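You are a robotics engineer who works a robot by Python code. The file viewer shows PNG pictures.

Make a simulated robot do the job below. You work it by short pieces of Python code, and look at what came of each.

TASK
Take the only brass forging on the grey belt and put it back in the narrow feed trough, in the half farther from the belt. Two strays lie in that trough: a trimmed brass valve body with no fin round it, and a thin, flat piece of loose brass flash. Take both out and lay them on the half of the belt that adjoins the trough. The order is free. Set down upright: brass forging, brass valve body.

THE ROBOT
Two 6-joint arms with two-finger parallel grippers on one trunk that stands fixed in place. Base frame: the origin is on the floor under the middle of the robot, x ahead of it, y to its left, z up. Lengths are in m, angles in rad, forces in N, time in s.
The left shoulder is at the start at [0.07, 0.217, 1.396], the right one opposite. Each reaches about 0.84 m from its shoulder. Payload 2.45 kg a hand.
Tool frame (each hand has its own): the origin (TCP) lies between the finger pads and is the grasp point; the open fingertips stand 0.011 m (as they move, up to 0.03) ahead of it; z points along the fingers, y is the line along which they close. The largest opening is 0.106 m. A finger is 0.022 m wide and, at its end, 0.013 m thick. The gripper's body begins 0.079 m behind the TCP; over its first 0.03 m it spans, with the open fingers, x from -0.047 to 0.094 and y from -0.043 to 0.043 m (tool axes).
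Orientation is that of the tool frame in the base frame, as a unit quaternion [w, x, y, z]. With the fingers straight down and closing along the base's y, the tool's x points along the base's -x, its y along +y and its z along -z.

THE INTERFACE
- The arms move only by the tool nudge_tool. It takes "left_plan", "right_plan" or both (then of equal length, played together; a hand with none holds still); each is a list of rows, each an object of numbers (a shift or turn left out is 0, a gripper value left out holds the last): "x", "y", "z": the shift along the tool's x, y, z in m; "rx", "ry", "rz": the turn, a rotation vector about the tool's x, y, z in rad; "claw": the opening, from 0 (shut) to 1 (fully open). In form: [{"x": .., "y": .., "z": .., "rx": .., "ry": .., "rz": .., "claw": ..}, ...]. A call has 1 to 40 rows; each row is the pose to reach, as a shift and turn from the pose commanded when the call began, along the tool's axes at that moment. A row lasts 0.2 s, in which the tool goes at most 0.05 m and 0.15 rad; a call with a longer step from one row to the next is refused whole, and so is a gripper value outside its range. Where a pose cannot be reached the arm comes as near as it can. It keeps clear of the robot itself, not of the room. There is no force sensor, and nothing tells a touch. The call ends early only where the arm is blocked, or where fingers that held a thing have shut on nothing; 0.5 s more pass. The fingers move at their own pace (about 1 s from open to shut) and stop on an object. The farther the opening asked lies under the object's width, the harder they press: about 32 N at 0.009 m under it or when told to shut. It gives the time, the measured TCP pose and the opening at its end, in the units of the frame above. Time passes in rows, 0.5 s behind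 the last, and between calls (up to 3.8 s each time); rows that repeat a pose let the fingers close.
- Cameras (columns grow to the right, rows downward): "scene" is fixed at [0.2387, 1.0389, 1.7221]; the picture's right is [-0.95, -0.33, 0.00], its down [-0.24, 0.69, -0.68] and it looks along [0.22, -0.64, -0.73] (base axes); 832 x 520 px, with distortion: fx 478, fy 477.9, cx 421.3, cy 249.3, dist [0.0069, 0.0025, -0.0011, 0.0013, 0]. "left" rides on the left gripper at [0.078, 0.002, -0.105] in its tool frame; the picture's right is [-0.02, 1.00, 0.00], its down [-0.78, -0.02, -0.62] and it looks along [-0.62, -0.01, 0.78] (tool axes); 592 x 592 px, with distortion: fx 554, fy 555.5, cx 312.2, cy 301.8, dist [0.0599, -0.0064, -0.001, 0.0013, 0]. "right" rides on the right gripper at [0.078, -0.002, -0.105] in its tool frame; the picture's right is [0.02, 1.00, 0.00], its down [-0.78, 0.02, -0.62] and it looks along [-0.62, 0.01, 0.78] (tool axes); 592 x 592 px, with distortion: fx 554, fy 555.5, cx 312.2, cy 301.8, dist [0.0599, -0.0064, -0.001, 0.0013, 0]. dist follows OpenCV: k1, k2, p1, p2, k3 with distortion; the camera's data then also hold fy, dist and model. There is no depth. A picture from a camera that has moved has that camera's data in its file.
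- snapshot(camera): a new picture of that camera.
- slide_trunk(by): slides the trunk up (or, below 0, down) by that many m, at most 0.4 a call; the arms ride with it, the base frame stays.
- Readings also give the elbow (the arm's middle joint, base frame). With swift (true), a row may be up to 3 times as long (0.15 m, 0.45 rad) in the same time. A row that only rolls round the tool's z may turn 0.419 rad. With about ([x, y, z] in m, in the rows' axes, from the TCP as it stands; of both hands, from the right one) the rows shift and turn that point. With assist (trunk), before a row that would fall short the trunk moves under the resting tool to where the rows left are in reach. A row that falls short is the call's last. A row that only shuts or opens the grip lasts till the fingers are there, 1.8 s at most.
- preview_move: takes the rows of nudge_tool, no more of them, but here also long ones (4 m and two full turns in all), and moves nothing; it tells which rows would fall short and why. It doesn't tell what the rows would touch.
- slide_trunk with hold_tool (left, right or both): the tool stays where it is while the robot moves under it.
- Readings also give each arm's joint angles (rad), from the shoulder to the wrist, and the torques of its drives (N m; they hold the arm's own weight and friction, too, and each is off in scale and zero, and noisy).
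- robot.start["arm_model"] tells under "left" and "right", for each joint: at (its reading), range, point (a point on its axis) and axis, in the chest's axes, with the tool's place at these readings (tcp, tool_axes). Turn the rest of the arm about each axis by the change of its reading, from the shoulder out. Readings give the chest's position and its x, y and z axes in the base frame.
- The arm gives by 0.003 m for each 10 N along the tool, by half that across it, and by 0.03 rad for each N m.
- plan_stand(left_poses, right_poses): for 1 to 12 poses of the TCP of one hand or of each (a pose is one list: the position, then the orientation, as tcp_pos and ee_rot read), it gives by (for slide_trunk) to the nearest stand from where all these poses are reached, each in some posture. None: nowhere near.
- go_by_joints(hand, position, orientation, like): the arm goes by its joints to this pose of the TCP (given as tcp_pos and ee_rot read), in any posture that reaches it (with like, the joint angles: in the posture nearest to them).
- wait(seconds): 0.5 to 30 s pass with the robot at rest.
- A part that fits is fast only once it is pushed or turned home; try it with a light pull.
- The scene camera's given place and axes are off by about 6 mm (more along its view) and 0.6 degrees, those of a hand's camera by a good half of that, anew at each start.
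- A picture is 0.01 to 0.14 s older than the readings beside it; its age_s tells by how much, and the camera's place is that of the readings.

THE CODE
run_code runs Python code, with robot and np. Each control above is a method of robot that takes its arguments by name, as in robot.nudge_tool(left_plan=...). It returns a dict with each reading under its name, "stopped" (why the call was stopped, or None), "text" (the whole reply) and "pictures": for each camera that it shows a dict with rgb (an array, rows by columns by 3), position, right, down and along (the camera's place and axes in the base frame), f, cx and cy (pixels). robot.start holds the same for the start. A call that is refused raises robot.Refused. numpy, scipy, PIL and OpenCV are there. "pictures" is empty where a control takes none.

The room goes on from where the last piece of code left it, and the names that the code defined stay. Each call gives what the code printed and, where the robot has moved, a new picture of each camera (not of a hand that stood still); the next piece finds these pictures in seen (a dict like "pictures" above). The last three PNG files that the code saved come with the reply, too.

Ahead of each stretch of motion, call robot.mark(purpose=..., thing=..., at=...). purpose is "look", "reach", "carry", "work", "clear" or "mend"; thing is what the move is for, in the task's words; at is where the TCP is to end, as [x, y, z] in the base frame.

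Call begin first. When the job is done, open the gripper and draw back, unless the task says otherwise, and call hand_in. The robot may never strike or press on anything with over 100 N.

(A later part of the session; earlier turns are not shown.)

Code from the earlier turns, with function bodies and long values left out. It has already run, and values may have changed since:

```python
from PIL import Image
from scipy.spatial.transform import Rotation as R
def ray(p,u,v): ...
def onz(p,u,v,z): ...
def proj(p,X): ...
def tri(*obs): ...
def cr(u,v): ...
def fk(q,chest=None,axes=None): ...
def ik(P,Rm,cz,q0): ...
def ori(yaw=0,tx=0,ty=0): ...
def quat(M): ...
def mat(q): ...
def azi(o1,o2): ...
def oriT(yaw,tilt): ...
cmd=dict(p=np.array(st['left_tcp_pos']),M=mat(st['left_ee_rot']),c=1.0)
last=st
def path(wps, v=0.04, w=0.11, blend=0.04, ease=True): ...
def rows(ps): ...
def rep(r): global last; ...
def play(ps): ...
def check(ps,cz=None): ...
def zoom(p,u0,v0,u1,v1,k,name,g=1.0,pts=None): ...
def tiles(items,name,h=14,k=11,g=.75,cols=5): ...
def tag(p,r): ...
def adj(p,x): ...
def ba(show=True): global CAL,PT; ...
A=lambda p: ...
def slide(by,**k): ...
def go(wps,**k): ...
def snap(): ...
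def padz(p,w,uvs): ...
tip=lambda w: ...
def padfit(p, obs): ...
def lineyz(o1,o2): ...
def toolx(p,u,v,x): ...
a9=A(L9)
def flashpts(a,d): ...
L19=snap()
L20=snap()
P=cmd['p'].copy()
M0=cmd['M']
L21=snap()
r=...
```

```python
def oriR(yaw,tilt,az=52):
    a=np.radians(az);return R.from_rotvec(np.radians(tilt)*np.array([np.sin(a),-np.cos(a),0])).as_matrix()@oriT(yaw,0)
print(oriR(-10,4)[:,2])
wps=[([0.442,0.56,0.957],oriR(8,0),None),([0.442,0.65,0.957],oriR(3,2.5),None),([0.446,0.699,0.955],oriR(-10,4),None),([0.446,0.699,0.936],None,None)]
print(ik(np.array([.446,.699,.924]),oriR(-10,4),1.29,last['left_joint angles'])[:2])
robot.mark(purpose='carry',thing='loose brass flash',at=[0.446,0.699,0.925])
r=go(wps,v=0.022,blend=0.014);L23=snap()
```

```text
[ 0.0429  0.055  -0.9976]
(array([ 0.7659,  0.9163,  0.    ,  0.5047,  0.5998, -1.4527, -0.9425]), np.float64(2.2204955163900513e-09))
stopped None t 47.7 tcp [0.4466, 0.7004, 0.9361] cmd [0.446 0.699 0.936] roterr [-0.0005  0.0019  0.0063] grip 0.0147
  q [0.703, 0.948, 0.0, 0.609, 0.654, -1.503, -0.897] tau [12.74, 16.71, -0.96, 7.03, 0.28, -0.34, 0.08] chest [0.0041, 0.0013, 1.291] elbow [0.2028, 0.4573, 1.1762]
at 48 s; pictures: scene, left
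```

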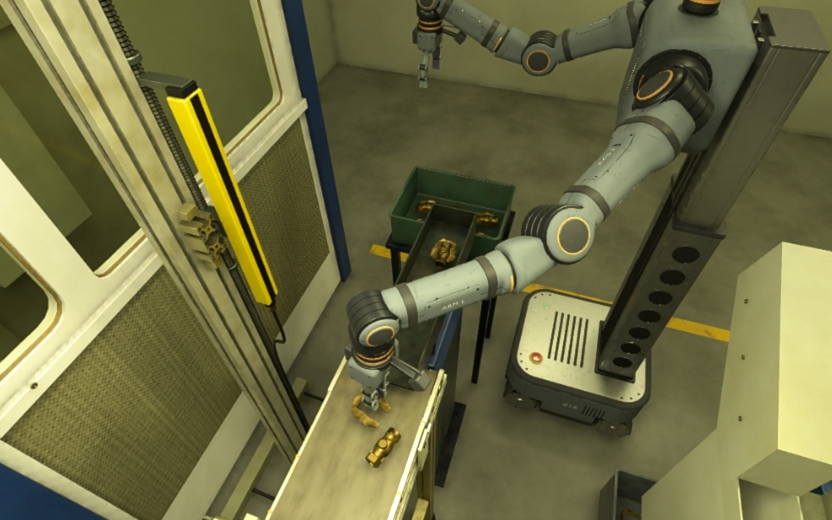

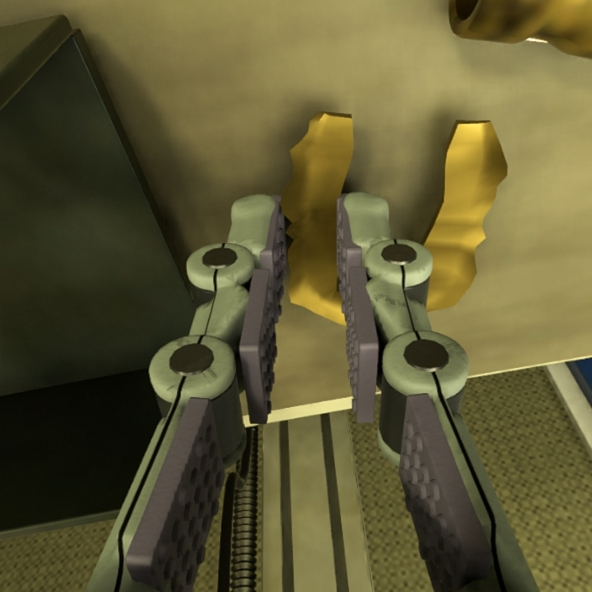

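```python
r=go([([0.446,0.699,0.9245],None,None)],v=0.01);L24=snap()
Image.fromarray(L24['rgb']).save('a.png')
P=cmd['p'].copy();M0=cmd['M']
robot.mark(purpose='clear',thing='loose brass flash',at=[0.46,0.66,1.05])
ps=[(P,M0,0.215)]
sv=dict(cmd);cmd.update(c=0.215)
ps+=path([([0.445,0.698,0.965],None,0.215),([0.452,0.685,1.01],None,0.7),([0.46,0.67,1.05],None,1.0)],v=0.025,blend=0.015)
cmd.update(sv)
t=robot.preview_move(left_plan=rows(ps))['text'];print(t)
if t.startswith('every') and r['stopped'] is None: r=play(ps);L25=snap()
```

```text
stopped None t 49.0 tcp [0.4458, 0.7003, 0.9257] cmd [0.446  0.699  0.9245] roterr [-0.0005  0.0019  0.0063] grip 0.0147
  q [0.71, 0.934, 0.0, 0.574, 0.644, -1.475, -0.909] tau [11.27, 15.84, -1.03, 6.47, 0.17, -0.55, 0.1] chest [0.004, 0.001, 1.2911] elbow [0.2067, 0.4549, 1.1746]
every row is in reach
stopped None t 51.5 tcp [0.4596, 0.6709, 1.051] cmd [0.46 0.67 1.05] roterr [0.0035 0.0015 0.0064] grip 0.106
  q [0.707, 1.037, 0.0, 0.942, 0.73, -1.803, -0.735] tau [13.24, 16.2, -1.11, 6.45, 0.26, -0.34, 0.04] chest [0.004, 0.0011, 1.291] elbow [0.1907, 0.474, 1.1958]
at 51 s; pictures: scene, left, a.png
```

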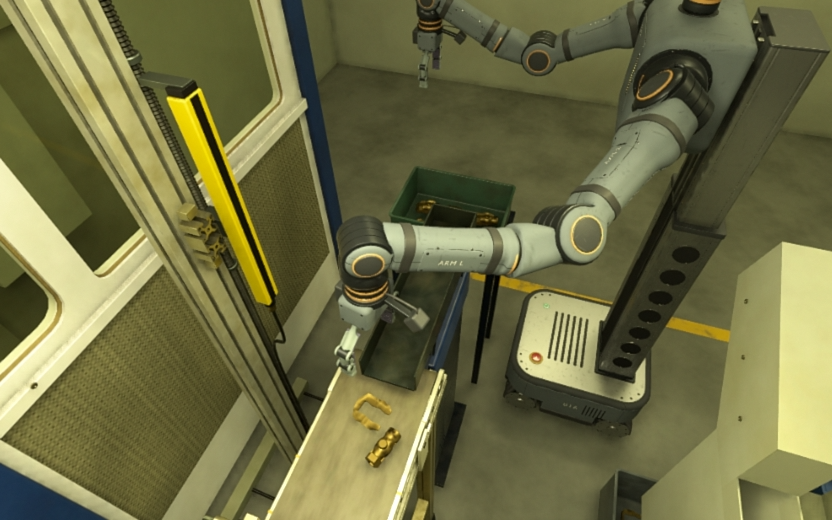

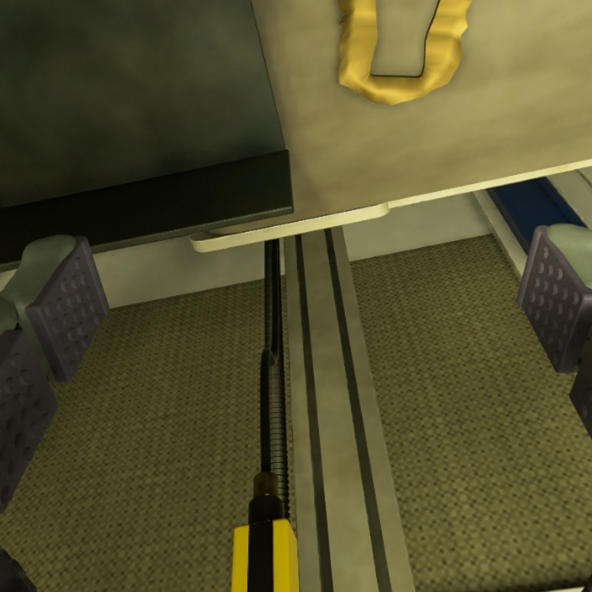

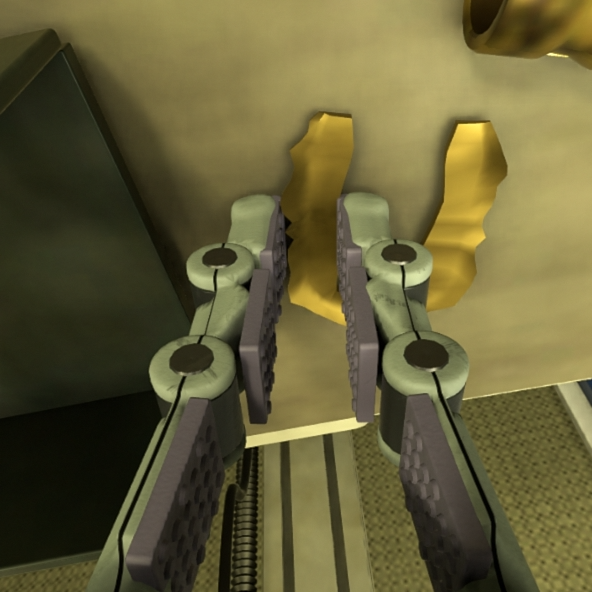

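```python
Sf=seen['scene'];zoom(Sf,325,365,440,485,9,'a.png',.8)
af=A(Sf)
print('valve boss',onz(af,382,445,.922),'ends',onz(af,396,431,.905),onz(af,371,464,.905))
print('flash',[onz(af,u,v,.893) for u,v in((367,394),(352,410),(378,428),(391,411))])
print('forging boss',onz(a9,47,228,.932),'scene at 48 s',onz(af,444,249,.925))
print('belt middle marks y',PT['m1'][1],'trough middle y',(0.222+0.665)/2)
```

```text
valve boss [0.4025 0.7835 0.922 ] ends [0.3919 0.7482 0.905 ] [0.4116 0.8126 0.905 ]
flash [array([0.4695, 0.6969, 0.893 ]), array([0.4831, 0.7339, 0.893 ]), array([0.4261, 0.7492, 0.893 ]), array([0.4156, 0.713 , 0.893 ])]
forging boss [0.4323 0.3355 0.932 ] scene at 48 s [0.4331 0.3321 0.925 ]
belt middle marks y 0.8354573279377421 trough middle y 0.4435
at 51 s; pictures: a.png
```

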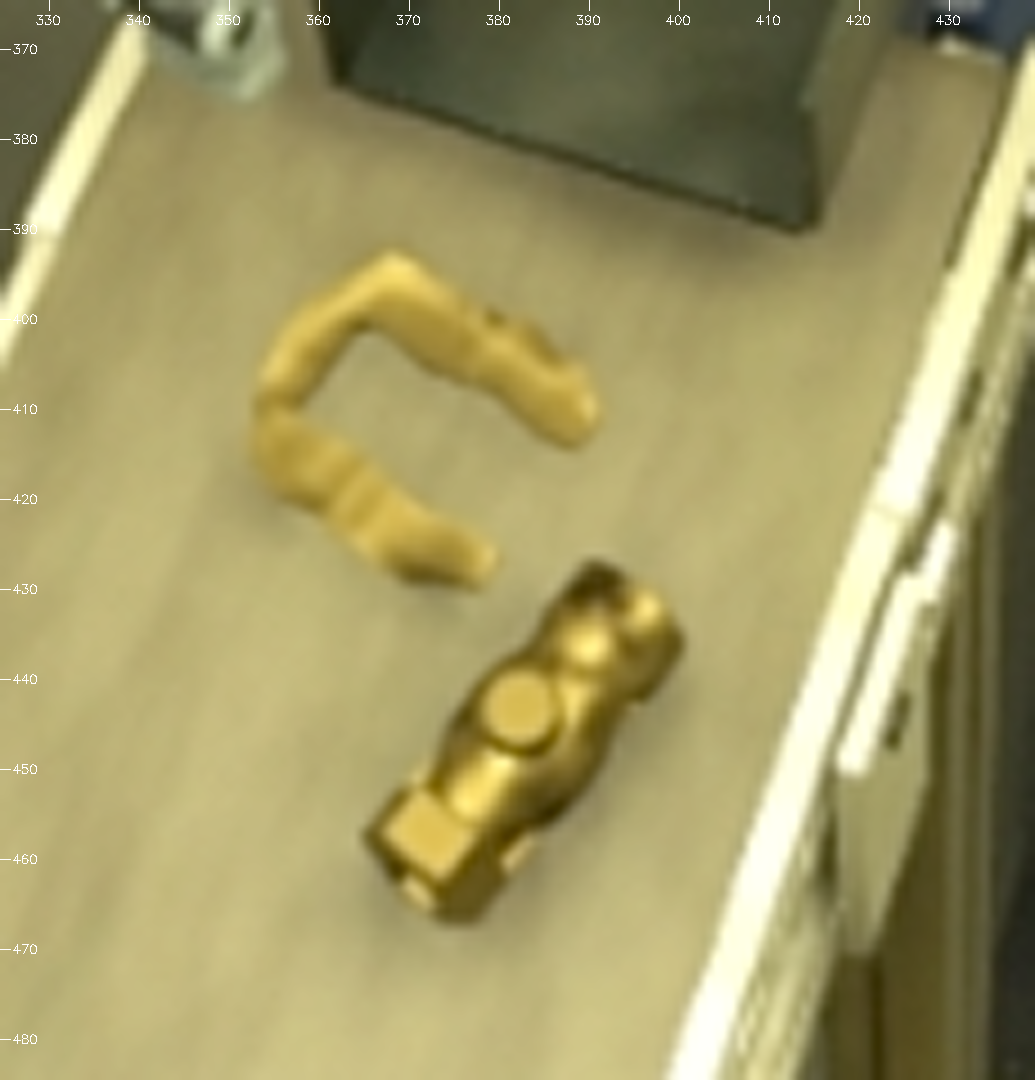

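Request:
hand_in()

```text
Handed in.
```

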